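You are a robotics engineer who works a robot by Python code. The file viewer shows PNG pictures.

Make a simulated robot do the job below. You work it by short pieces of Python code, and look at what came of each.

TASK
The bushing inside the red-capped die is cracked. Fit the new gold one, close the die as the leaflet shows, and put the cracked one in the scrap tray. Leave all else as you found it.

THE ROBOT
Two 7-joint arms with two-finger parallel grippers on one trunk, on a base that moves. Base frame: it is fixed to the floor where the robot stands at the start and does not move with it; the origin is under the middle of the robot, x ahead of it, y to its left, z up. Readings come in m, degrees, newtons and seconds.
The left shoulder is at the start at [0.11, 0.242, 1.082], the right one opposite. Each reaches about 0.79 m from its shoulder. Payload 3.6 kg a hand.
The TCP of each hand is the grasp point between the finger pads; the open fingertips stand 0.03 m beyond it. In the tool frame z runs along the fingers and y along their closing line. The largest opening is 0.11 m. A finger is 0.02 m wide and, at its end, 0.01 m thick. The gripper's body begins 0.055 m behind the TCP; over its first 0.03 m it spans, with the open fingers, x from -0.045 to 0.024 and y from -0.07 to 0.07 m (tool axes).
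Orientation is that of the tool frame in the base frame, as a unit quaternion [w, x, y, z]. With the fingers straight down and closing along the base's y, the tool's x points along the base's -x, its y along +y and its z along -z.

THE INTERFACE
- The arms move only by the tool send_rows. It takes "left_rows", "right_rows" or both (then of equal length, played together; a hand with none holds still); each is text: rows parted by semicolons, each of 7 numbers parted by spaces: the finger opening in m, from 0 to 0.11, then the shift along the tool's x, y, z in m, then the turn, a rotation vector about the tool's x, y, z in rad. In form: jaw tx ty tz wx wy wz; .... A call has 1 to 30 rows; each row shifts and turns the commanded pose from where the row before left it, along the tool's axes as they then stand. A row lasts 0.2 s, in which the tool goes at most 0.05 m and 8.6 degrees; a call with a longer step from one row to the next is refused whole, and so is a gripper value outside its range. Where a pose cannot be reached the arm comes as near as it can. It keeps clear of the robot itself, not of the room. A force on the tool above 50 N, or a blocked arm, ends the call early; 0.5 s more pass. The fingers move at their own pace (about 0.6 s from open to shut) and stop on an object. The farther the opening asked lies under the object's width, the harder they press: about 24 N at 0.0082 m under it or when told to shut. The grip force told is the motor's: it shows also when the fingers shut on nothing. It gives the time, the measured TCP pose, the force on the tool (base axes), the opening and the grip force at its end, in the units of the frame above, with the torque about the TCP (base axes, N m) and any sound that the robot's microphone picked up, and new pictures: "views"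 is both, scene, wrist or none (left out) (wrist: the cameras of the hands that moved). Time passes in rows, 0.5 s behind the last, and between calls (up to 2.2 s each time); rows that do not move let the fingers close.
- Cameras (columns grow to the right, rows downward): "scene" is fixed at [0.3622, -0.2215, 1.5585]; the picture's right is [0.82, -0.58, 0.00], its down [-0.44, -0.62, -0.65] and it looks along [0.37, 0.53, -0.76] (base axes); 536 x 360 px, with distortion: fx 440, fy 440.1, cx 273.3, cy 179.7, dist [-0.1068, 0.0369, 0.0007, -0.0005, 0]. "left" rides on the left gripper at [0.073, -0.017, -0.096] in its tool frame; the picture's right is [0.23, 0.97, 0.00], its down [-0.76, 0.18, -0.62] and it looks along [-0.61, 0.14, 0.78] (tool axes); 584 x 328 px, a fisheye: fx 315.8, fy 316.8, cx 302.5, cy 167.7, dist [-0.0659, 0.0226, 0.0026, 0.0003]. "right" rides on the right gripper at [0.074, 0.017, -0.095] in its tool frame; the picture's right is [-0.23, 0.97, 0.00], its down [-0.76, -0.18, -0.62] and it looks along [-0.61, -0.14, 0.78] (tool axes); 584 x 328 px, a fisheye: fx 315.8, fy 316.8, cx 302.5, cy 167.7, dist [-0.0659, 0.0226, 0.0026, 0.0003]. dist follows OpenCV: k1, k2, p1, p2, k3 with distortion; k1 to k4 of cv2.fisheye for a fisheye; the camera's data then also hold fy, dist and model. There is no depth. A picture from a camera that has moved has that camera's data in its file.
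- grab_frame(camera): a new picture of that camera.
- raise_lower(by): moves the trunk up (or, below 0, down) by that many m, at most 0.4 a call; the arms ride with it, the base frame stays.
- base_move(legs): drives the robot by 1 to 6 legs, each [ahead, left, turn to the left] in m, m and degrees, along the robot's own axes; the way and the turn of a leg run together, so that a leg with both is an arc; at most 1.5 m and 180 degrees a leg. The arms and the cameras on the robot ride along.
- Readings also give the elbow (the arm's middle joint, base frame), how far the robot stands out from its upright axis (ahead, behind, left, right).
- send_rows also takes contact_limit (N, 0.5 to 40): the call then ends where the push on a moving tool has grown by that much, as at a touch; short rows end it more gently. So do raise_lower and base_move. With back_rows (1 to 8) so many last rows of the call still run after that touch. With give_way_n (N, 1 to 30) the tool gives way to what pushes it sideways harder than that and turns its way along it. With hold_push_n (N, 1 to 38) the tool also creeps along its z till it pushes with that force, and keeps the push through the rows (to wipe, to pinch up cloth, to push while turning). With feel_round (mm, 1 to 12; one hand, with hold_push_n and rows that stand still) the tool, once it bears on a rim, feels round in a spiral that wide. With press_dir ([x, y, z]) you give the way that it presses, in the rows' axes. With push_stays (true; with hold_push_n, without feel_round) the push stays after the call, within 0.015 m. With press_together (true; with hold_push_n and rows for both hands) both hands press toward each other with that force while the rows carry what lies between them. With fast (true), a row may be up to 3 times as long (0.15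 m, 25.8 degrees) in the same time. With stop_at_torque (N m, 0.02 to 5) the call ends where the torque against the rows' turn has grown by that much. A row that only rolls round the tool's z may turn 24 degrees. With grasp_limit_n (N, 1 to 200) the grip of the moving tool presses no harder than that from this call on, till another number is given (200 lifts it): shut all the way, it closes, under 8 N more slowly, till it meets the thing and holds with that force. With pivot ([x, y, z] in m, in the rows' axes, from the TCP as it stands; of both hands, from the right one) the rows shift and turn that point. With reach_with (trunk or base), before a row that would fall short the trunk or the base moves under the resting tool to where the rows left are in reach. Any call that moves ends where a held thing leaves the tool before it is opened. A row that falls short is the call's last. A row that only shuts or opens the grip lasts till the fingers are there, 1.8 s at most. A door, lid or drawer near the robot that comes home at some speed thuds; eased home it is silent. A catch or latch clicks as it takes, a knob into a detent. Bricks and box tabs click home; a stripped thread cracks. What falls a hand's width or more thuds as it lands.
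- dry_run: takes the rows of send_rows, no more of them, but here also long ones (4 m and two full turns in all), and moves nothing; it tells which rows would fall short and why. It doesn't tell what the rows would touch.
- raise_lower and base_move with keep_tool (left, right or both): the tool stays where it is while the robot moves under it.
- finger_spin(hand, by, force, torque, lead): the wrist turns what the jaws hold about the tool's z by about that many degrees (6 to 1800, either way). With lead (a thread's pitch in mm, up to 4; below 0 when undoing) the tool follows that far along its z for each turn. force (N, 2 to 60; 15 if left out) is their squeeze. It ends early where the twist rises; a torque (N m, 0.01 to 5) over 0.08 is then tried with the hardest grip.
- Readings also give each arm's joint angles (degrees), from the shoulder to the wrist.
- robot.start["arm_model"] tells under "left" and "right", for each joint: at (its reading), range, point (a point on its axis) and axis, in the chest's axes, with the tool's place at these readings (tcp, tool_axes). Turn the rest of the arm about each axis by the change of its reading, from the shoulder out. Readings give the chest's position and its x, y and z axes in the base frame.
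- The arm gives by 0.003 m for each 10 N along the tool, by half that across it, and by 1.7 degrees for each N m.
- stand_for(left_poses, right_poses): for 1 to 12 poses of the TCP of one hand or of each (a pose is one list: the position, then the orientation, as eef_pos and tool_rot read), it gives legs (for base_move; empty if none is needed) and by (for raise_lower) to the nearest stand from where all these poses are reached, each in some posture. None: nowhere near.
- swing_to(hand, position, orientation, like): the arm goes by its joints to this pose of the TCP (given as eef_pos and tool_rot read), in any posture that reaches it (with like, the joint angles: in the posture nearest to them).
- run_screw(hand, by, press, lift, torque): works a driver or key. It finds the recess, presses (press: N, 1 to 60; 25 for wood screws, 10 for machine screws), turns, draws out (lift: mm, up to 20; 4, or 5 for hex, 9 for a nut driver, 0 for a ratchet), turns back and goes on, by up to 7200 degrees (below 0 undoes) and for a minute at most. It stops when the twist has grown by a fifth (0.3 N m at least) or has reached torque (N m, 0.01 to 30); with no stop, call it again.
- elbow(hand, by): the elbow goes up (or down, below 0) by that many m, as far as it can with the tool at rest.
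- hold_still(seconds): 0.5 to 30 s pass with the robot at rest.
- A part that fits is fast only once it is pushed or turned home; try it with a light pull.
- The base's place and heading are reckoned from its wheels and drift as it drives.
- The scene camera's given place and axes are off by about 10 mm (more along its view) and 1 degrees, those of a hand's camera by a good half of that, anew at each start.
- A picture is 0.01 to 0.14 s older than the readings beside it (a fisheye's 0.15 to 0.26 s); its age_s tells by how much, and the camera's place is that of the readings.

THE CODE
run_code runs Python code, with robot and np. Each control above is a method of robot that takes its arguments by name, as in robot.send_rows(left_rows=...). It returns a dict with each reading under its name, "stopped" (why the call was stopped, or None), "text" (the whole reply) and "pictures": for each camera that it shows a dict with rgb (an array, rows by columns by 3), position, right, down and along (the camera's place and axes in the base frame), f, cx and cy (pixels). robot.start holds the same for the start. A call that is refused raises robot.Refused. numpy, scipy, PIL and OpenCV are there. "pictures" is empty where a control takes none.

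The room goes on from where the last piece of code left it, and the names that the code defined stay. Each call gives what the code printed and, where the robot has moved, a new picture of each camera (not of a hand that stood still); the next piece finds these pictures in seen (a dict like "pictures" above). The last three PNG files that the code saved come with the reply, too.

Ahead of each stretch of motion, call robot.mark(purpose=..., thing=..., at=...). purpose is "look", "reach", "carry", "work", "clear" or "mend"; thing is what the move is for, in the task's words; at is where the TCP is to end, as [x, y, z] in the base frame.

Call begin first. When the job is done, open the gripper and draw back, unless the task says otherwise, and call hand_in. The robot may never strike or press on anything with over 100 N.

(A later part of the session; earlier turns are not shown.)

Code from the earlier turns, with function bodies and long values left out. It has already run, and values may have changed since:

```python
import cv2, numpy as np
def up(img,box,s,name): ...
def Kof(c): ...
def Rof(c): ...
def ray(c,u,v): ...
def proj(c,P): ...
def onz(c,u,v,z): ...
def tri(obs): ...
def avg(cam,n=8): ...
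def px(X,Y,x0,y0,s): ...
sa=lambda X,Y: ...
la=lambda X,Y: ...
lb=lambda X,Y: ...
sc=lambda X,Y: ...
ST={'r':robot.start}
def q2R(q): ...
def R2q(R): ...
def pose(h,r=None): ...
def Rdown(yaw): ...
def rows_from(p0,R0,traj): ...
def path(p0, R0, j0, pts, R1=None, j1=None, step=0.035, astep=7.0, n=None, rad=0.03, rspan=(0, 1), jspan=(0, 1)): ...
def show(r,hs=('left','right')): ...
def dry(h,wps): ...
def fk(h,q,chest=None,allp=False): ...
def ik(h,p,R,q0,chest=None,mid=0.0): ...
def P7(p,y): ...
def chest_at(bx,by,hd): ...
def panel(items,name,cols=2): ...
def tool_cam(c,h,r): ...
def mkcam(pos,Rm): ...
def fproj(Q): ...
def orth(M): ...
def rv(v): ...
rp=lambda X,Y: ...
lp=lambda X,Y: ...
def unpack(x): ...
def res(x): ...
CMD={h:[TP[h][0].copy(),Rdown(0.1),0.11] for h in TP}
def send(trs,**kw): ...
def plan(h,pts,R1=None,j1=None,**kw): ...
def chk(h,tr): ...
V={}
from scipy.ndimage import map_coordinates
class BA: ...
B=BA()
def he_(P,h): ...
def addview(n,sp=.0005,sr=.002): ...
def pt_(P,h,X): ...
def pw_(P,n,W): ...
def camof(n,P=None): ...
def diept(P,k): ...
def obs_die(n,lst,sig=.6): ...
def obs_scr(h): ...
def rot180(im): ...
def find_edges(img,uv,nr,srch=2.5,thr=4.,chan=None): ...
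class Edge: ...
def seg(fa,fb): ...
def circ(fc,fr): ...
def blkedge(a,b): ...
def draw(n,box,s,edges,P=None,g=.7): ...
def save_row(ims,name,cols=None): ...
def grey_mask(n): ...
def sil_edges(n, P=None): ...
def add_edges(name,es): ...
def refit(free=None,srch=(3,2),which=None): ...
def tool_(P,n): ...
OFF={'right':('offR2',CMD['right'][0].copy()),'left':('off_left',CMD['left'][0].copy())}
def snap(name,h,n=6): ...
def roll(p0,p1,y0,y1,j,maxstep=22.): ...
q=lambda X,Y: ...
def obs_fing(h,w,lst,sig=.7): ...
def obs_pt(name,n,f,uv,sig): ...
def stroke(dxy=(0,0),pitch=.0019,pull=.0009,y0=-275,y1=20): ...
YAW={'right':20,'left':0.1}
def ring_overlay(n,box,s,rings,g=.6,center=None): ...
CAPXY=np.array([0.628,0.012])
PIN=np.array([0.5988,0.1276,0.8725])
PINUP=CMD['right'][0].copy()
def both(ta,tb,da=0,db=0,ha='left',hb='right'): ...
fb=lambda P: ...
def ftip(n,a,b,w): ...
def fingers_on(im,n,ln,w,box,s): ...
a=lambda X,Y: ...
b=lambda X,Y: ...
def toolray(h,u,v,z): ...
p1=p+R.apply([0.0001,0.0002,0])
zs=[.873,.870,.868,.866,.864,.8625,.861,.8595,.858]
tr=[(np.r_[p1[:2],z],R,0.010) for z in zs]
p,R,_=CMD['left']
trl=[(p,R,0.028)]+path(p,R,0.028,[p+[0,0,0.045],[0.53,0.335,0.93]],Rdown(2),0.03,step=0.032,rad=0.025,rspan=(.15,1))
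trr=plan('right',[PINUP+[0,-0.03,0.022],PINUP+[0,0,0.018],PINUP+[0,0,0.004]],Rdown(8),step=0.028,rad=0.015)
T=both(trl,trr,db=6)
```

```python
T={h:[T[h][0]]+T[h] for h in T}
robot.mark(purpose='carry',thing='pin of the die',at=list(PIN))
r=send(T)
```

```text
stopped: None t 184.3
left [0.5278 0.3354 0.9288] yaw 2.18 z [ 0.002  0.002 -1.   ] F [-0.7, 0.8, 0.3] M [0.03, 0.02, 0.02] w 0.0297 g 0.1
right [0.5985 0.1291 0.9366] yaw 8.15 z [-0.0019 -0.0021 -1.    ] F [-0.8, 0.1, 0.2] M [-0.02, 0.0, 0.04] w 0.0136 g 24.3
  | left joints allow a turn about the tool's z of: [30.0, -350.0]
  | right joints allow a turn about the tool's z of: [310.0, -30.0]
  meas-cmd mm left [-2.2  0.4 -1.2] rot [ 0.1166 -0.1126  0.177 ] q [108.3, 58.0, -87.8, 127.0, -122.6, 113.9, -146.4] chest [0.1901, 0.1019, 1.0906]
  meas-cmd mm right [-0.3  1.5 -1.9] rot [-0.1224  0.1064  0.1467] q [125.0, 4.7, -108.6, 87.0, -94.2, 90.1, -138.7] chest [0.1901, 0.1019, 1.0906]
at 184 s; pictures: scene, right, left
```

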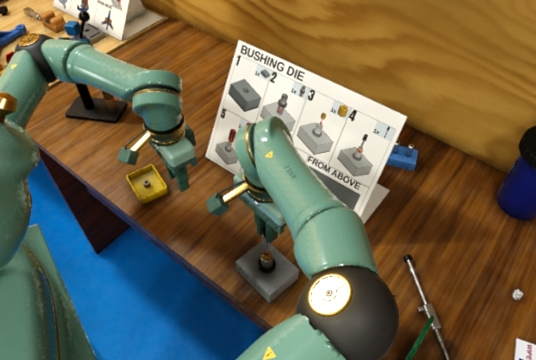

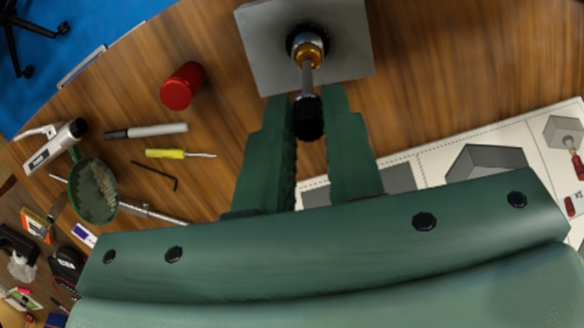

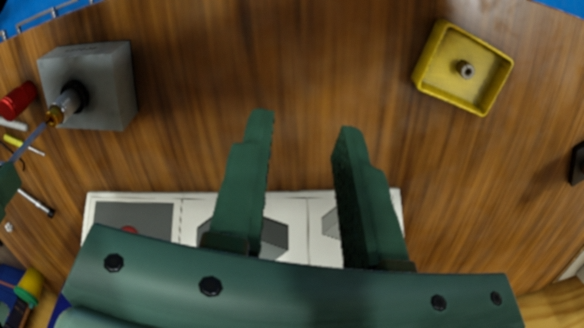

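```python
snap('R23','right',12);snap('L23','left',12)
addview('R23',.0008,.001);addview('L23',.001,.002)
for n in ('R23','L23','R14'):
    es=sil_edges(n);add_edges('blk'+n,es)
    for sr in (4,2,1.5):
        for e in es: e.find(B.v,sr)
        B.solve(['dv_'+n])
    print(n,tool_(B.v,n)[0],B.v['dv_'+n]*1e3)
rings=[(.828,.011),(.8365,.0078),(.8365,.0033)]
bl=(20,80,95,160)
save_row([ring_overlay('R14',(287,25,327,95),12,rings,.6),ring_overlay('R23',(287,25,327,95),12,rings,.6),ring_overlay('L23',bl,11,rings,.6)[:,:820]],'a.png')
panel([(V['R14']['f32'],(287,25,327,105),11,.6),(V['R23']['f32'],(287,25,327,105),11,.6),(V['L23']['f32'],(25,95,75,150),13,.6)],'b.png',3)
```

```text
R23 [0.5986 0.1275 0.9378] [-0.5722 -0.4183 -0.0526 -0.1231  0.1589  0.0624]
L23 [0.5292 0.3342 0.9296] [-0.8024  0.21   -0.3957  0.4329  0.5205 -0.6996]
R14 [0.5995 0.1279 0.9332] [ 0.2458  0.0003 -0.6044  0.102  -0.0641 -0.1012]
at 184 s; pictures: b.png
```

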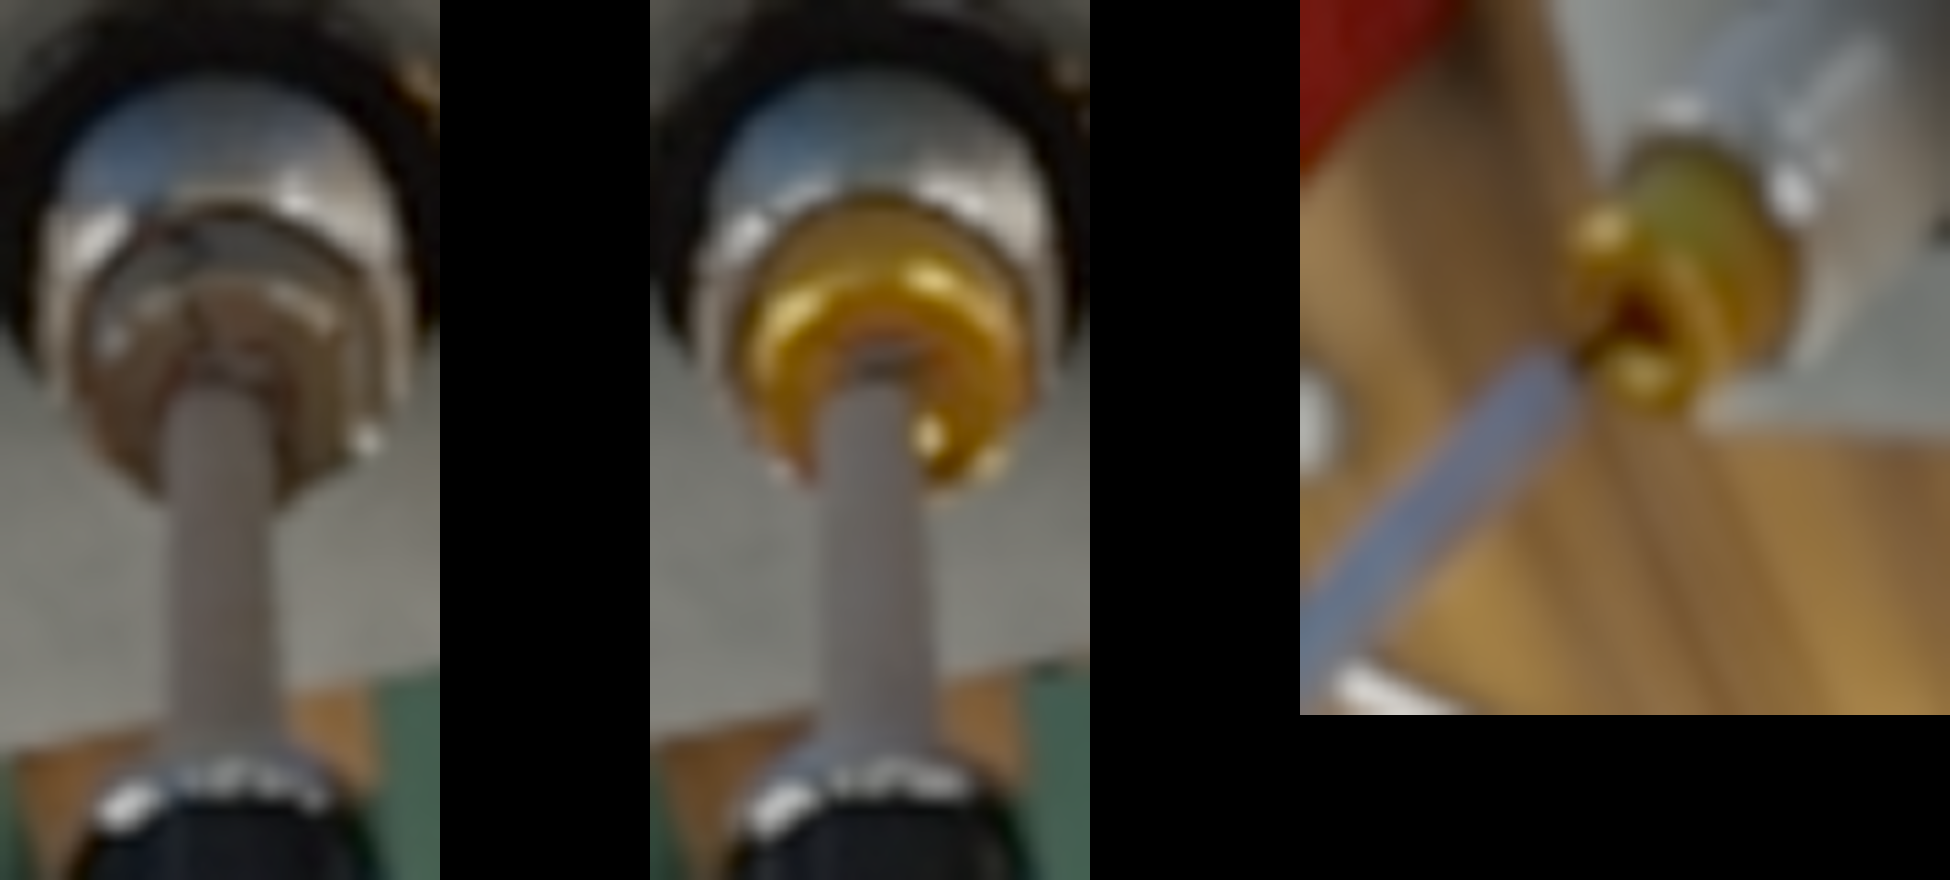

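```python
def centerline(n,zs,half=7,col=None):
    # across-shaft profile of 'blueness' at given heights -> offset from the die's axis in px
    out=[]
    for z in zs:
        a=np.r_[B.v['die'][:2],z];u=pw_(B.v,n,a)[0];d=pw_(B.v,n,a+[0,0,.001])[0]-u;d/=np.linalg.norm(d);nr=np.array([d[1],-d[0]])
        ts=np.arange(-half,half+.01,.25);q=u+ts[:,None]*nr
        pr=np.stack([map_coordinates(V[n]['f32'][...,k],[q[:,1],q[:,0]],order=1) for k in range(3)],1)
        s=col(pr);s=s-np.linspace(s[:4].mean(),s[-4:].mean(),len(s));w=np.maximum(s-.35*s.max(),0)
        off=(w*ts).sum()/w.sum()
        J=np.array([(pw_(B.v,n,a+e*.001)[0]-u)@nr for e in np.eye(3)[:2]])
        out.append((z,off,J,s.max()))
    return out
blue=lambda p:p[:,2]/p.sum(1)
for o in centerline('L23',[.850,.855,.86,.865,.87,.88],col=blue): print('L23',o)
for o in centerline('L14',[.850,.855,.86,.865,.87,.88],half=5,col=blue): print('L14',o)
for n in ('R23','R14'):
    for o in centerline(n,[.862,.867,.872,.877],half=10,col=lambda p:-p[:,1]): print(n,o)
im=ring_overlay('L23',(15,90,80,175),11,[(.828,.011),(.8365,.0078),(.8365,.0033),(.846,.0028),(.86,.0028),(.88,.0028)],.6);save_row([im],'a.png')
```

```text
L23 (0.85, np.float64(-1.453085270247556), array([0.8396, 0.6712]), np.float64(0.2640356746534903))
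L23 (0.855, np.float64(-1.167431141382592), array([0.8501, 0.6796]), np.float64(0.25527524209242625))
L23 (0.86, np.float64(-1.3300457483975157), array([0.8607, 0.6882]), np.float64(0.2668756368612405))
L23 (0.865, np.float64(-1.3764946146474644), array([0.8715, 0.6968]), np.float64(0.2597221540802555))
L23 (0.87, np.float64(-1.163205589026529), array([0.8825, 0.7056]), np.float64(0.2689674612186823))
L23 (0.88, np.float64(-0.5565848028410898), array([0.9049, 0.7236]), np.float64(0.26797857980513135))
L14 (0.85, np.float64(-0.9669380063791804), array([0.613 , 0.5286]), np.float64(0.05194295376904251))
L14 (0.855, np.float64(-0.8816380176036865), array([0.6194, 0.5342]), np.float64(0.07660010842930787))
L14 (0.86, np.float64(-0.9847929018221405), array([0.626 , 0.5399]), np.float64(0.15608040952761199))
L14 (0.865, np.float64(-0.8127100306229103), array([0.6327, 0.5457]), np.float64(0.2018418301470301))
L14 (0.87, np.float64(-0.876914296351821), array([0.6395, 0.5516]), np.float64(0.2004383747067106))
L14 (0.88, np.float64(-0.7836839429969439), array([0.6534, 0.5636]), np.float64(0.1920942154080882))
R23 (0.862, np.float64(-0.5067458461794244), array([0.074 , 1.7123]), np.float64(26.40396975537095))
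R23 (0.867, np.float64(-0.5145170130859922), array([0.0758, 1.755 ]), np.float64(31.38825755350505))
R23 (0.872, np.float64(-0.3445025008637203), array([0.0778, 1.7997]), np.float64(32.364115308492835))
R23 (0.877, np.float64(-0.4682546007638829), array([0.0798, 1.8466]), np.float64(33.366939885442356))
R14 (0.862, np.float64(-0.43120596511133513), array([0.0871, 1.7541]), np.float64(38.601239888953586))
R14 (0.867, np.float64(-0.37473898696341595), array([0.0893, 1.7988]), np.float64(42.59318191281381))
R14 (0.872, np.float64(-0.2794396720387839), array([0.0917, 1.8457]), np.float64(44.20767915700144))
R14 (0.877, np.float64(-0.4877683779964634), array([0.0941, 1.8949]), np.float64(42.93202620268603))
at 184 s; pictures: a.png
```

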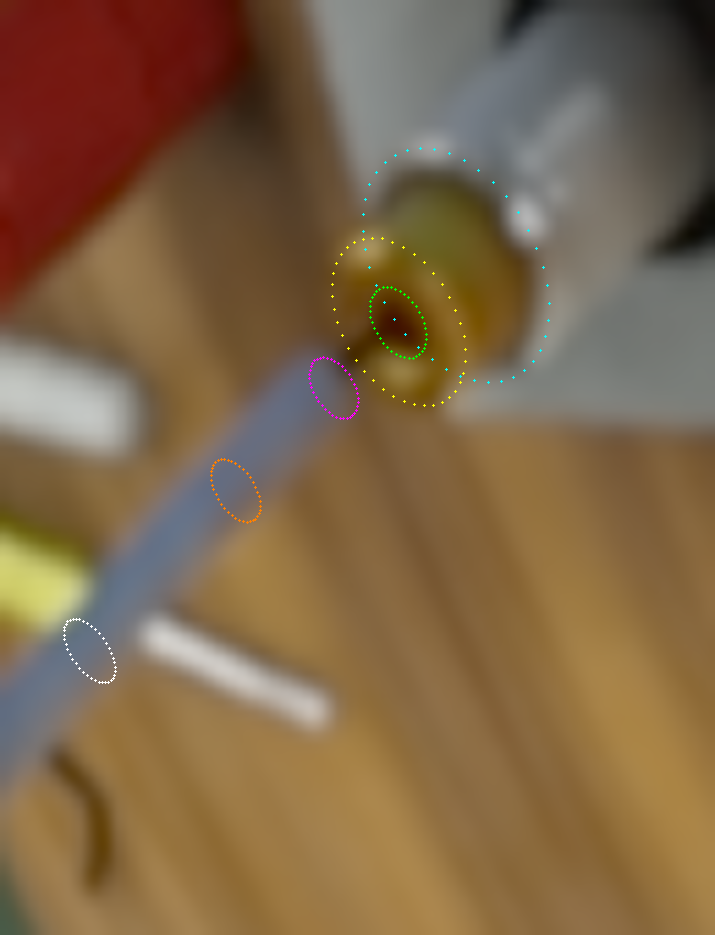

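```python
p,R,_=CMD['right']
xy=p[:2]+[0.0004,0.0003]
zs=[.937,.934,.930,.926,.922,.917,.912,.907,.902,.897,.892,.887,.882,.878,.875,.873,.871,.869]
tr=[(np.r_[xy,z],R,0.002) for z in zs]
robot.mark(purpose='carry',thing='pin of the die',at=[xy[0],xy[1],0.8725])
r=send({'right':tr},contact_limit=3)
```

```text
stopped: stopped in row 18 (right hand): the force on the tool changed by as much as was asked; the commanded pose now lies on the row's line, as far along as the tool got t 188.4
right [0.601  0.1295 0.8719] yaw 7.68 z [-0.0078 -0.0025 -1.    ] F [-1.4, -0.6, -1.0] M [0.0, 0.11, 0.01] w 0.0136 g 23.9
  | right joints allow a turn about the tool's z of: [330.0, -40.0]
  | stopped in row 18 (right hand): the force on the tool changed by as much as was asked; the commanded pose now lies on the row's line, as far along as the tool got
  meas-cmd mm right [1.8 1.6 2.9] rot [-0.1462  0.4491 -0.3185] q [118.0, 3.5, -111.8, 86.6, -98.0, 84.0, -134.2] chest [0.19, 0.102, 1.0905]
at 188 s; pictures: scene, right
```

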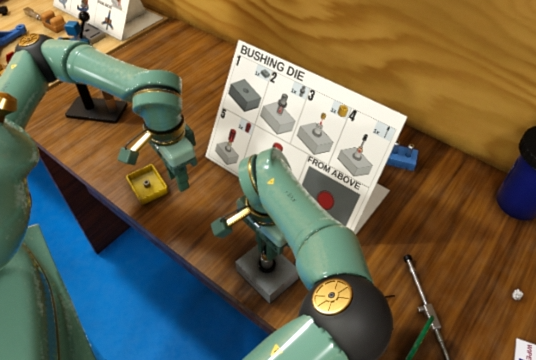

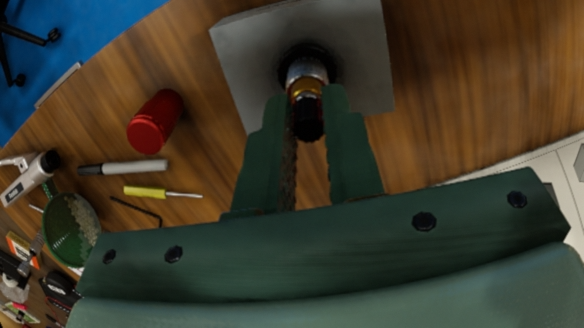

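```python
CMD['right'][0]=np.r_[xy,0.8718]
OFF['right']=('offR4',CMD['right'][0].copy());B.add('offR4',[0.0003,0.0003,-.0005,0,0,0],[.001]*3+[.003]*3)
snap('R24','right',8);snap('L24','left',8)
panel([(V['R13']['f32'],(275,55,340,150),8,.5),(V['R24']['f32'],(275,55,340,150),8,.5)],'a.png',2)
p,R,_=CMD['right']
robot.mark(purpose='clear',thing='pin of the die',at=list(p+[0,0,0.035]))
tr=[(p,R,0.028),(p,R,0.028)]+path(p,R,0.028,[p+[0,0,0.040],[*CAPXY,0.895],[*CAPXY,0.850]],Rdown(15),0.05,step=0.028,rad=0.018,rspan=(.2,.9),jspan=(.2,.7))
print(chk('right',tr));print(np.array([t[0] for t in tr]))
robot.mark(purpose='reach',thing='red cap of the die',at=[*CAPXY,0.807])
r=send({'right':tr})
```

```text
every row is in reach
[[0.5992 0.1279 0.8718]
 [0.5992 0.1279 0.8718]
 [0.5992 0.1279 0.8787]
 [0.5993 0.1274 0.8994]
 [0.6047 0.1059 0.9086]
 [0.6112 0.0796 0.9048]
 [0.6177 0.0534 0.901 ]
 [0.6242 0.0271 0.8971]
 [0.628  0.012  0.8776]
 [0.628  0.012  0.8569]
 [0.628  0.012  0.85  ]]
stopped: None t 191.0
right [0.6285 0.012  0.8491] yaw 14.93 z [-0.004  -0.0005 -1.    ] F [0.2, -0.1, -0.1] M [-0.03, -0.02, 0.04] w 0.0497 g 0.2
  | right joints allow a turn about the tool's z of: [350.0, -20.0]
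  meas-cmd mm right [ 0.5  0.  -0.9] rot [-0.0299  0.2271 -0.0681] q [117.9, 20.9, -117.0, 94.9, -100.7, 79.8, -149.0] chest [0.1901, 0.1019, 1.0906]
at 191 s; pictures: scene, right, a.png
```

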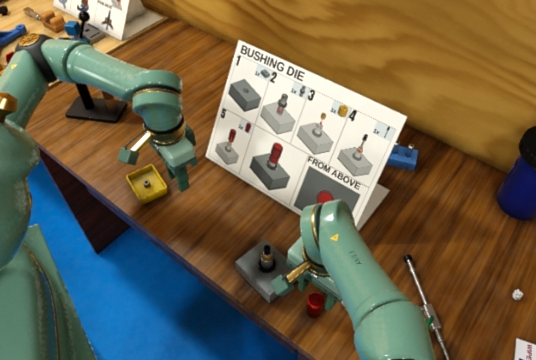

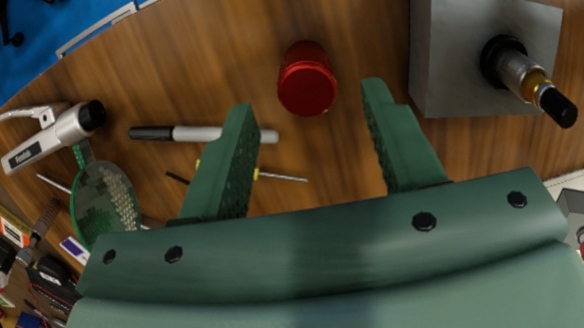

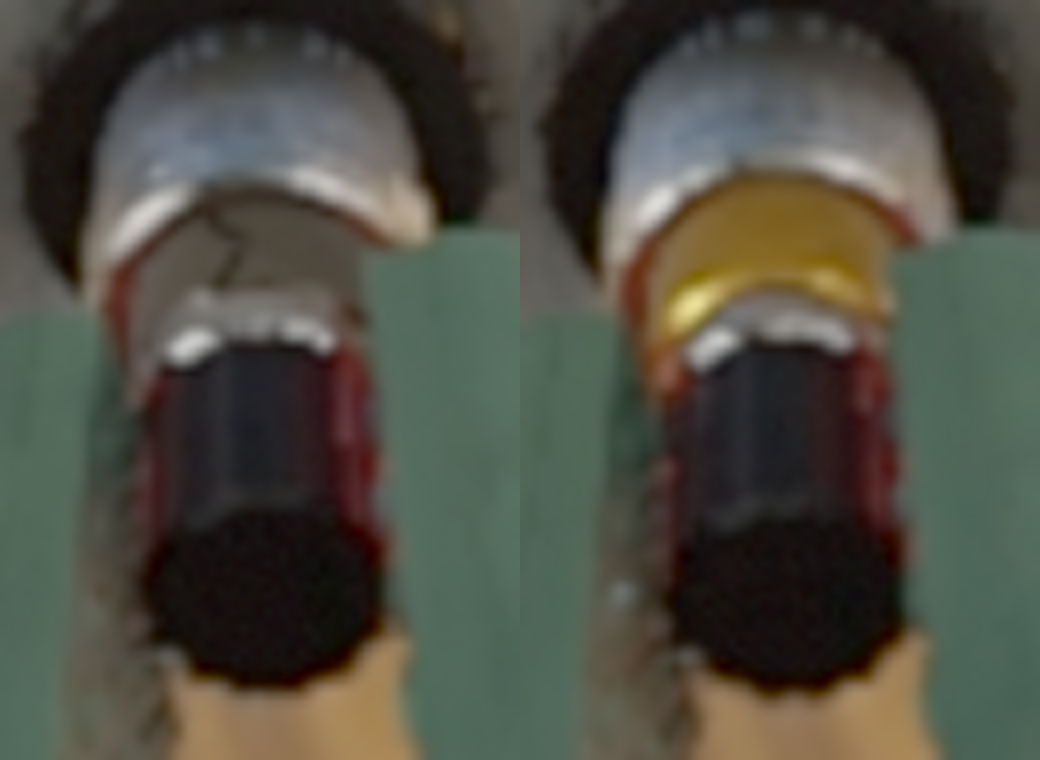

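```python
snap('R25','right',10);snap('L25','left',10)
addview('R25',.0006,.0015);addview('L25',.001,.002);B.v['dv_L25']=B.v['dv_L23'].copy()
es=sil_edges('R25');add_edges('blkR25',es)
for sr in (4,2,1.5):
    for e in es: e.find(B.v,sr)
    B.solve(['dv_R25','offR4'])
print(tool_(B.v,'R25')[0])
rings=[(.828,.011),(.8365,.0078),(.8575,.0065)]
save_row([ring_overlay('R25',(490,40,584,140),9,rings,.6),ring_overlay('L25',(25,85,90,150),13,rings,.6)],'a.png')
# the cap's top in the tool frame
def cap_in_tool(n,z0,fixz=None):
    b=BA();b.add('c',[0,0,z0],[.01,.01,fixz or .005])
    es=[Edge(n,lambda P,t:P['c']+.0140*np.stack([np.cos(t),np.sin(t),0*t],1),np.radians(np.r_[a:bb:8]),frame='t') for a,bb in ((-40,41),(130,231))]
    class W(dict): pass
    for k in ('he_right',): b.v[k]=B.v[k]
    b.terms=[('e',e) for e in es]
    for sr in (3,2,1.5):
        for e in es: e.find(b.v,sr)
        b.solve(['c'])
    return b.v['c'],b.sd['c'],draw(n,(260,30,360,190),5,es,b.v)
o1=cap_in_tool('R25',.047);o2=cap_in_tool('R9',.004);o3=cap_in_tool('R11',.004)
for o in (o1,o2,o3): print(o[0]*1e3,o[1]*1e3)
save_row([o1[2],o2[2],o3[2]],'b.png')
```

```text
[0.6281 0.0117 0.8532]
[-0.4706 -0.8406 50.4705] [0.3534 0.1781 0.7723]
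[-0.6936 -0.4242  3.882 ] [0.282  0.1349 0.428 ]
[-0.8831 -0.5127  4.0525] [0.2848 0.1356 0.4307]
at 191 s; pictures: a.png, b.png
```

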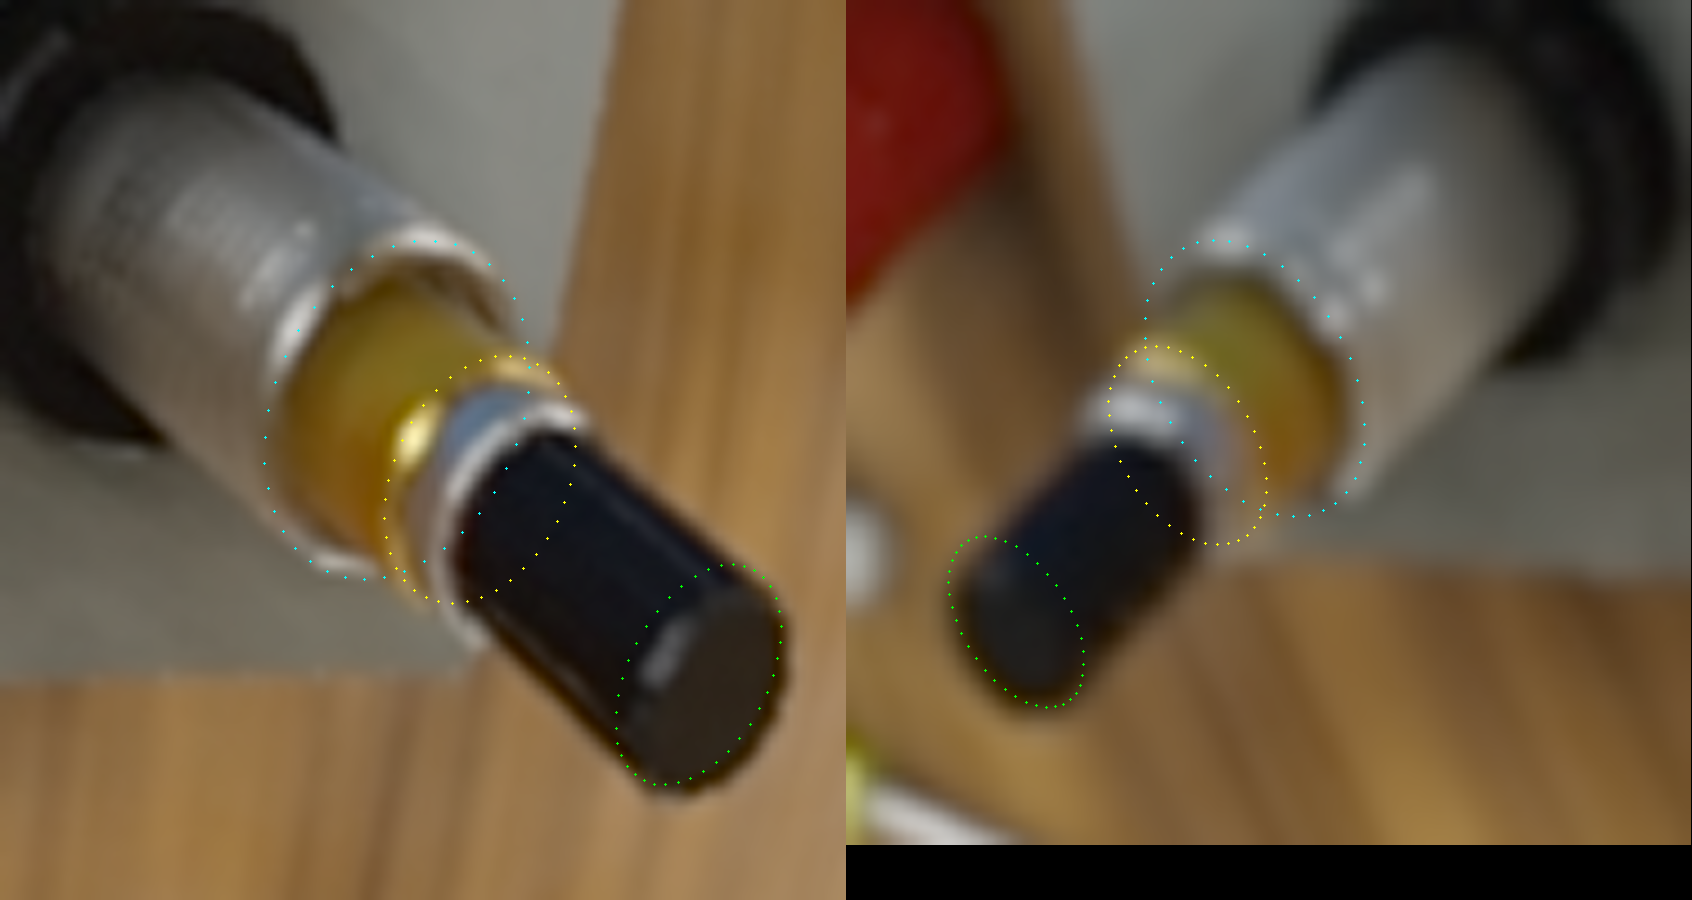

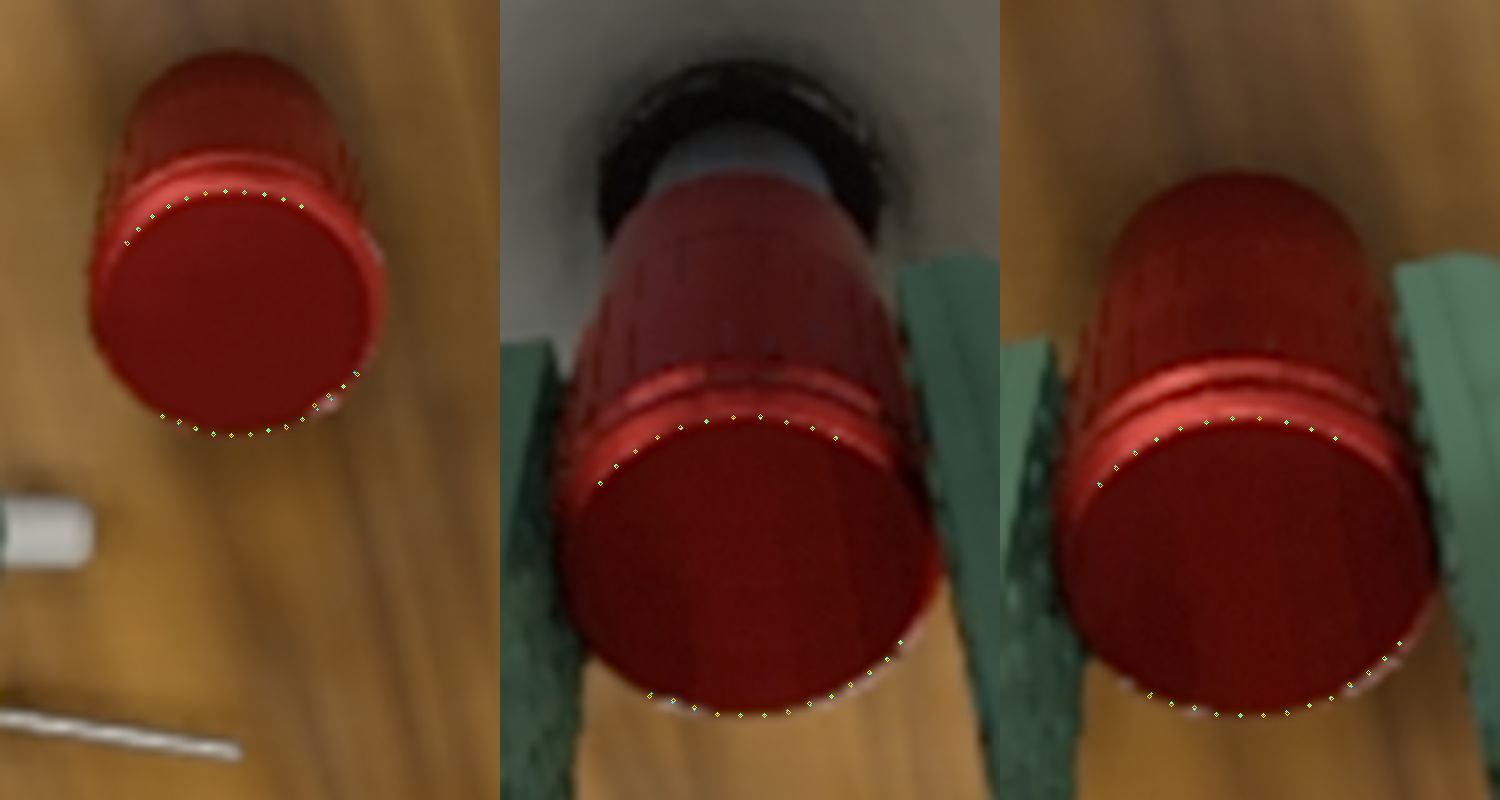

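```python
p,R,_=CMD['right']
CG=np.r_[(p+R.apply([0,-.0004,0]))[:2],0.8068]
tr=plan('right',[CG],Rdown(15),0.042,step=0.014)
tr+=[(CG,Rdown(15),0.042),(CG,Rdown(15),0.020),(CG,Rdown(15),0.020)]
robot.mark(purpose='reach',thing='red cap of the die',at=list(CG))
r=send({'right':tr})
if r['stopped'] is None and abs(r['right_gripper_width']-0.030)<0.002:
    DX=np.array([0.5986,0.1277])
    tr=plan('right',[[*CG[:2],0.936],[*DX,0.936],[*DX,0.921]],Rdown(20),step=0.03,rad=0.05,rspan=(.2,.9))
    tr+=[tr[-1]]
    print(np.array([t[0] for t in tr]));print(chk('right',tr))
    robot.mark(purpose='carry',thing='red cap of the die',at=[*DX,0.879])
    r=send({'right':tr})
```

```text
stopped: None t 193.1
right [0.6292 0.0116 0.806 ] yaw 14.82 z [-0.0057 -0.0028 -1.    ] F [0.1, 0.1, 1.6] M [0.0, 0.04, -0.01] w 0.0296 g 22.7
  | right joints allow a turn about the tool's z of: [350.0, -20.0]
  meas-cmd mm right [ 1.0965 -0.0136 -0.8   ] rot [-0.1584  0.3258 -0.1816] q [113.1, 19.7, -118.7, 92.9, -103.4, 76.0, -146.8] chest [0.1902, 0.1019, 1.0905]
[[0.6281 0.0116 0.8125]
 [0.6281 0.0116 0.8297]
 [0.6281 0.0116 0.8574]
 [0.6281 0.0116 0.8851]
 [0.6269 0.0163 0.9121]
 [0.6222 0.0349 0.9312]
 [0.6155 0.0611 0.936 ]
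 [0.6087 0.0879 0.9359]
 [0.6019 0.1147 0.9342]
 [0.5986 0.1277 0.9267]
 [0.5986 0.1277 0.921 ]
 [0.5986 0.1277 0.921 ]]
every row is in reach
stopped: None t 195.6
right [0.6002 0.1295 0.9201] yaw 19.58 z [-0.0052 -0.005  -1.    ] F [0.6, -0.2, -1.1] M [-0.01, 0.0, 0.01] w 0.0296 g 22.8
  | right joints allow a turn about the tool's z of: [350.0, -20.0]
  meas-cmd mm right [ 1.6  1.8 -0.9] rot [-0.2855  0.2989 -0.4157] q [123.5, 4.1, -109.6, 86.9, -94.8, 88.5, -149.2] chest [0.1902, 0.1018, 1.0905]
at 196 s; pictures: scene, right
```

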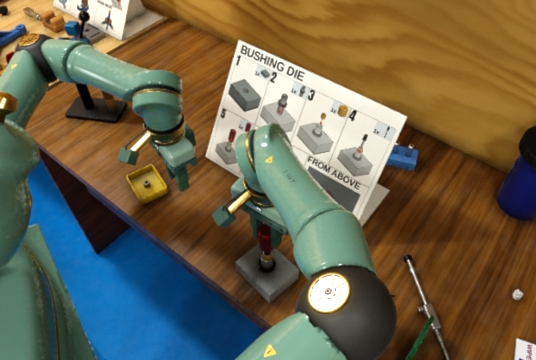

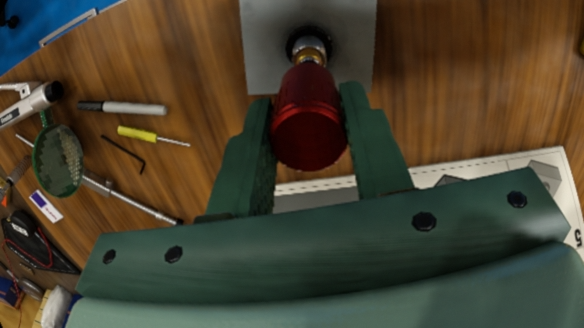

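```python
snap('R26','right',10);snap('L26','left',10)
addview('R26',.001,.0015);addview('L26',.001,.002);B.v['dv_L26']=B.v['dv_L23'].copy()
B.add('dv_R9',np.zeros(6),[.001]*3+[.0015]*3);B.add('dv_R10',np.zeros(6),[.001]*3+[.0015]*3)
B.v['offR4']=np.array([.0003,.0003,-.0005,0,0,0])
for n in ('R26','R9','R10','L26'):
    es=sil_edges(n);add_edges('blk'+n,es)
    for sr in (4,2,1.5):
        for e in es: e.find(B.v,sr)
        B.solve(['dv_'+n])
    p,Rm=tool_(B.v,n);print(n,'tool-die',(p-B.v['die'][:3])*1e3,'z',Rm[:,2],'cmd',V[n]['cmd'][0])
o=cap_in_tool('R26',.004);print('cap in tool',o[0]*1e3,'R10',cap_in_tool('R10',.004)[0]*1e3)
rings=[(.828,.011),(.8365,.0078),(.865,.014),(.917,.0155)]
save_row([ring_overlay('R26',(262,20,352,120),8,rings,.6),ring_overlay('L26',(0,85,90,200),8,rings,.6)],'a.png')
```

```text
R26 tool-die [  0.0561  -1.3647 170.9077] z [-0.0001 -0.0004 -1.    ] cmd [0.5986 0.1277 0.921 ]
R9 tool-die [ -0.2211   0.1583 125.7328] z [ 0.0026 -0.0017 -1.    ] cmd [0.5986 0.1276 0.8793]
R10 tool-die [  0.2251   0.5954 178.6812] z [ 0.0027 -0.0017 -1.    ] cmd [0.5986 0.1276 0.9343]
L26 tool-die [-69.4509 206.2851 175.607 ] z [-0.0005  0.0003 -1.    ] cmd [0.53  0.335 0.93 ]
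cap in tool [ 0.1824 -0.5234  3.7823] R10 [-0.5541 -0.369   3.6186]
at 196 s; pictures: a.png
```

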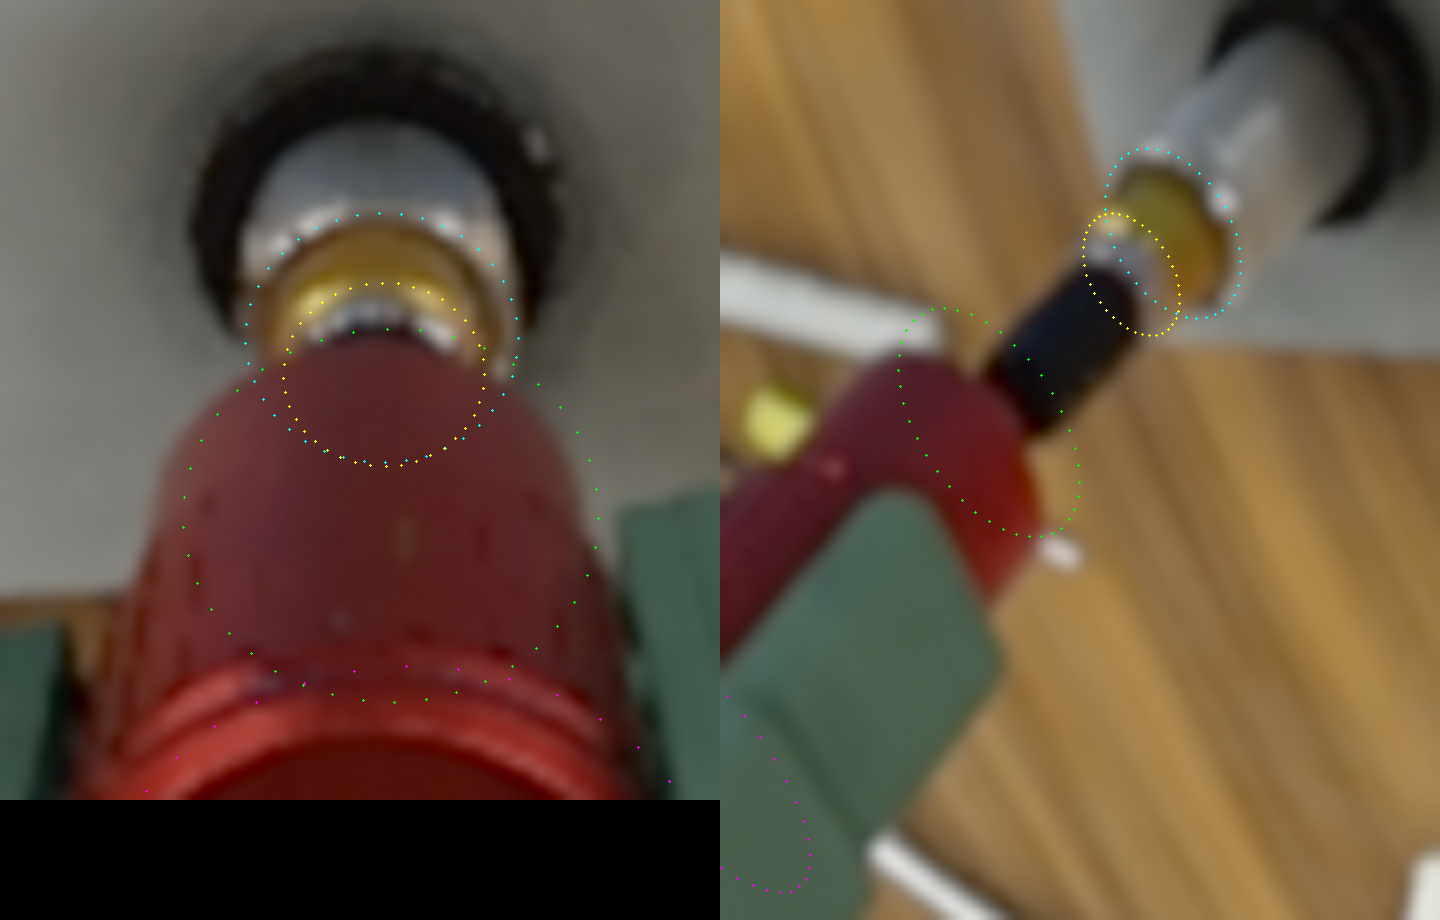

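```python
r=robot.hold_still(seconds=0.5);ST['r']=r;show(r,('right',))
snap('R27','right',10);snap('L27','left',10)
addview('R27',.001,.0015);addview('L27',.001,.002);B.v['dv_L27']=B.v['dv_L26'].copy()
def locate(n):
    es=sil_edges(n);add_edges('blk'+n,es)
    b=BA();b.v=B.v;b.pr=B.pr;b.terms=[('e',e) for e in es]
    for sr in (4,2,1.5):
        for e in es: e.find(B.v,sr)
        b.solve(['dv_'+n])
    p,Rm=tool_(B.v,n);print(n,'tool-die',(p-B.v['die'][:3])*1e3,'z',Rm[:,2],'cmd',V[n]['cmd'][0],'rms',np.sqrt(np.mean(np.concatenate([e(B.v) for e in es])**2)))
locate('R27');locate('L27')
o=cap_in_tool('R27',.004);print('cap in tool',o[0]*1e3)
rings=[(.828,.011),(.8365,.0078),(.865,.014),(.917,.0155)]
save_row([ring_overlay('R27',(262,20,352,120),8,rings,.6),ring_overlay('L27',(0,85,90,200),8,rings,.6)],'a.png')
```

```text
stopped: None t 196.1
right [0.6003 0.1294 0.9205] yaw 19.70 z [-0.0052 -0.005  -1.    ] F [-0.5, 0.1, -0.9] M [0.0, -0.01, -0.03] w 0.0296 g 22.9
R27 tool-die [  0.408   -0.4536 166.9587] z [-0.     -0.0002 -1.    ] cmd [0.5986 0.1277 0.921 ] rms 0.2898629689280037
L27 tool-die [-69.5112 206.2119 175.6903] z [-0.0004  0.0001 -1.    ] cmd [0.53  0.335 0.93 ] rms 0.25213666911116306
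cap in tool [ 0.2157 -0.5327  3.7356]
at 196 s; pictures: scene, a.png
```

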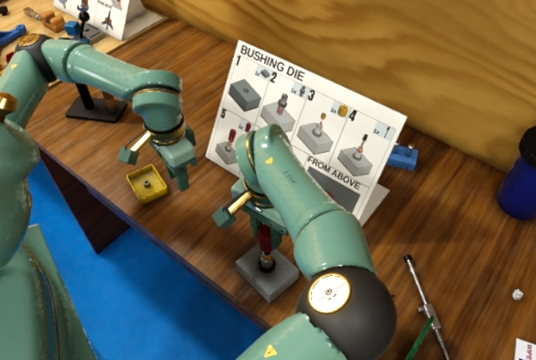

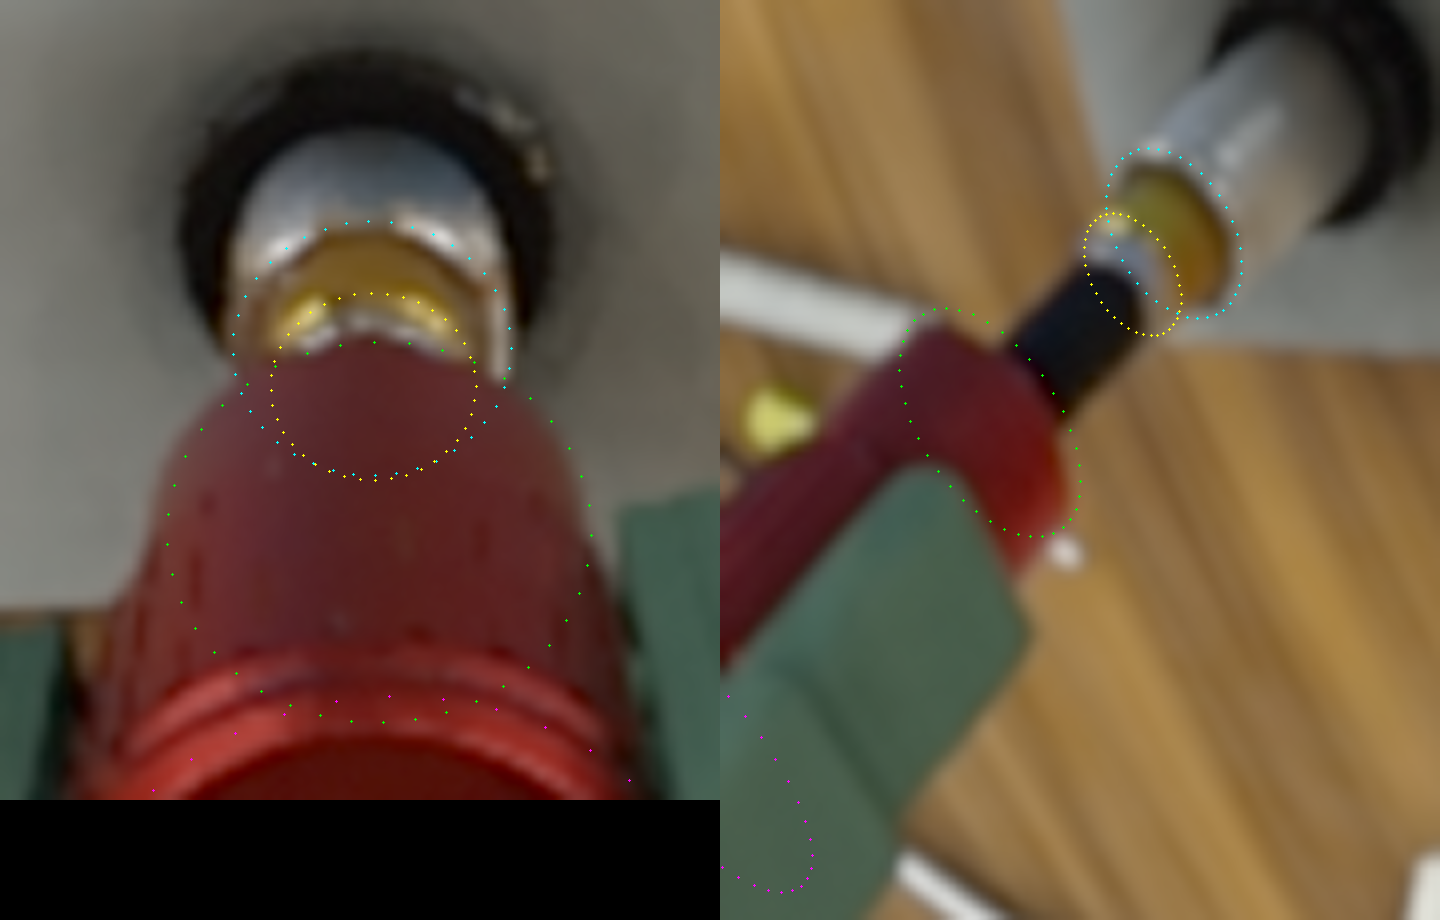

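```python
p,R,_=CMD['right']
xy=p[:2]+[0.0,0.0007]
zs=[.919,.915,.910,.905,.900,.895,.890,.886,.883,.881,.879,.877,.875,.873,.871]
tr=[(np.r_[xy,z],R,0.020) for z in zs]
robot.mark(purpose='carry',thing='red cap of the die',at=[xy[0],xy[1],0.877])
r=send({'right':tr},contact_limit=4)
```

```text
stopped: stopped in row 13 (right hand): the force on the tool changed by as much as was asked; the commanded pose now lies on the row's line, as far along as the tool got t 199.3
right [0.5989 0.13   0.8778] yaw 19.58 z [-0.0052 -0.005  -1.    ] F [-2.1, -1.2, -1.0] M [-0.02, -0.02, -0.03] w 0.0296 g 23.2
  | right joints allow a turn about the tool's z of: [340.0, -20.0]
  | stopped in row 13 (right hand): the force on the tool changed by as much as was asked; the commanded pose now lies on the row's line, as far along as the tool got
  meas-cmd mm right [0.3 1.6 6.8] rot [-0.2855  0.2989 -0.4157] q [119.0, 3.5, -111.8, 87.0, -97.5, 84.2, -146.2] chest [0.19, 0.1019, 1.0905]
at 199 s; pictures: scene, right
```

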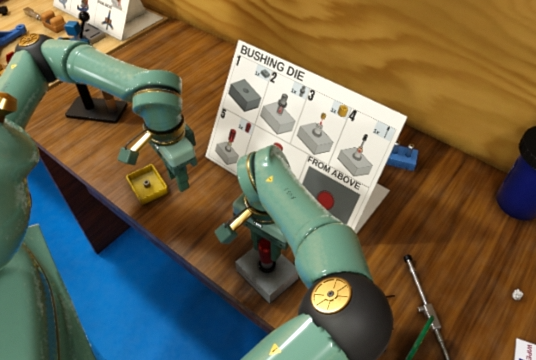

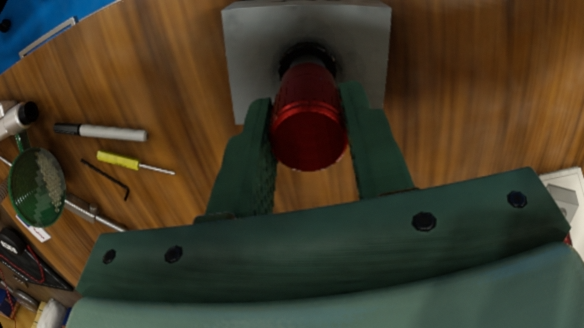

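```python
CMD['right'][0]=np.r_[xy,0.8778]
OFF['right']=('offR5',CMD['right'][0].copy());B.add('offR5',np.zeros(6),[.001]*3+[.003]*3)
snap('R28','right',8);addview('R28',.001,.0015);locate('R28');print(cap_in_tool('R28',.004)[0]*1e3)
pa=CMD['right'][0]+[-.0003,-.00015,-.0008]
tr=[(pa,Rdown(20),0.020)]+roll(pa,pa-[0,0,.0016*300/360],20,-280,0.020,maxstep=20)
robot.mark(purpose='work',thing='red cap of the die',at=list(tr[-1][0]))
print(chk('right',tr))
r=send({'right':tr},stop_at_torque=0.25)
```

```text
R28 tool-die [  0.0857   0.119  123.9844] z [-0.     -0.0001 -1.    ] cmd [0.5986 0.1284 0.8778] rms 0.32997873861971055
[ 0.2285 -0.4715  3.799 ]
every row is in reach
stopped: None t 203.7
right [0.5985 0.1305 0.8771] yaw 79.45 z [-0.0013  0.0015 -1.    ] F [-2.8, 3.4, 1.5] M [-0.01, -0.06, 0.01] w 0.0296 g 23.0
  | right joints allow a turn about the tool's z of: [40.0, -320.0]
  meas-cmd mm right [0.2    2.25   1.4333] rot [ 0.0878  0.0737 -0.5503] q [103.7, 7.0, -93.4, 87.3, -123.0, 104.4, 148.1] chest [0.1884, 0.1017, 1.0916]
at 204 s; pictures: scene, right
```

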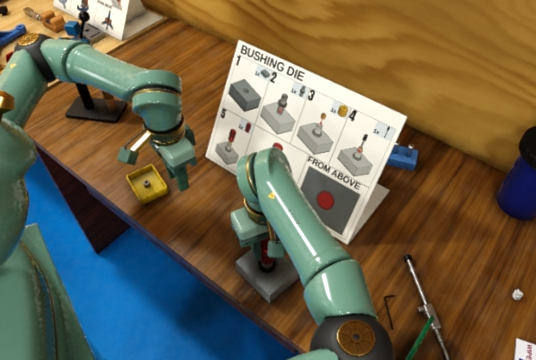

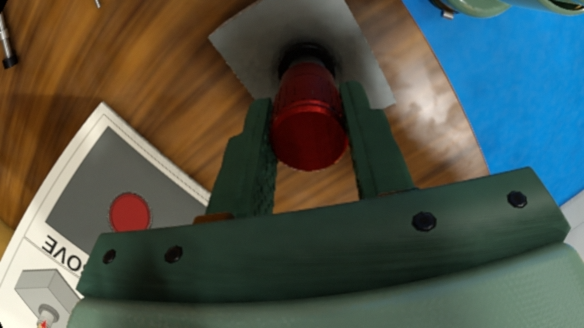

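```python
YAW['right']=-280;TURN=300
def cw_stroke(dz0=0.,dxy=(0,0),y0=20,y1=-280,pitch=.00165,maxstep=20,tq=.25):
    global TURN
    p,_,_=CMD['right'];yaw=YAW['right']
    pa=p+[dxy[0],dxy[1],dz0]
    robot.mark(purpose='work',thing='red cap of the die',at=list(pa-[0,0,pitch*(y0-y1)/360]))
    r=send({'right':[(p,Rdown(yaw),0.040)]+roll(p,pa,yaw,y0,0.040)+[(pa,Rdown(y0),0.020)]})
    YAW['right']=y0
    if r['stopped']: return r
    r=send({'right':roll(pa,pa-[0,0,pitch*(y0-y1)/360],y0,y1,0.020,maxstep=maxstep)},stop_at_torque=tq)
    YAW['right']=y1
    if not r['stopped']: TURN+=y0-y1
    return r
r=cw_stroke(dz0=.0005,dxy=(-.0002,.0001))
if not r['stopped'] and np.linalg.norm(r['right_contact_force'])<8: r=cw_stroke()
print(TURN,CMD['right'][0])
```

```text
stopped: None t 209.0
right [0.599  0.1298 0.8756] yaw 20.04 z [-0.0016 -0.0023 -1.    ] F [-0.9, -0.1, 1.1] M [-0.04, 0.0, 0.05] w 0.0303 g 23.6
  | right joints allow a turn about the tool's z of: [340.0, -20.0]
  meas-cmd mm right [ 0.9     1.45   -0.5667] rot [-0.1327  0.0929  0.0359] q [118.8, 3.5, -112.5, 87.1, -97.1, 83.0, -146.1] chest [0.1886, 0.1013, 1.0916]
stopped: None t 213.2
right [0.599  0.1301 0.8751] yaw 79.86 z [-0.0015 -0.0013 -1.    ] F [-2.3, 3.8, -0.3] M [0.04, 0.01, 0.01] w 0.0303 g 23.5
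  | right joints allow a turn about the tool's z of: [40.0, -320.0]
  meas-cmd mm right [0.9    1.75   0.3083] rot [-0.0736  0.0878 -0.1395] q [104.8, 7.0, -94.8, 87.4, -121.3, 102.8, 148.6] chest [0.1893, 0.1027, 1.0916]
stopped: None t 218.5
right [0.5987 0.1302 0.8726] yaw 20.04 z [ 0.0023 -0.0016 -1.    ] F [1.4, 2.0, -0.2] M [-0.01, -0.04, 0.03] w 0.0297 g 22.4
  | right joints allow a turn about the tool's z of: [340.0, -20.0]
  meas-cmd mm right [ 0.6     1.85   -2.1917] rot [-0.0929 -0.1327  0.0359] q [119.2, 3.3, -112.9, 87.3, -96.7, 82.5, -145.7] chest [0.1898, 0.1024, 1.0915]
stopped: None t 222.6
right [0.5987 0.1315 0.8736] yaw 79.86 z [ 0.0002  0.0028 -1.    ] F [-2.9, 2.0, -0.4] M [0.0, -0.03, -0.02] w 0.0296 g 22.6
  | right joints allow a turn about the tool's z of: [40.0, -320.0]
  meas-cmd mm right [0.6    3.15   0.1833] rot [ 0.1614 -0.0141 -0.1395] q [105.0, 6.9, -95.7, 87.3, -120.4, 101.6, 149.1] chest [0.1898, 0.1024, 1.0918]
900 [0.5981 0.1283 0.8734]
at 223 s; pictures: scene, right
```

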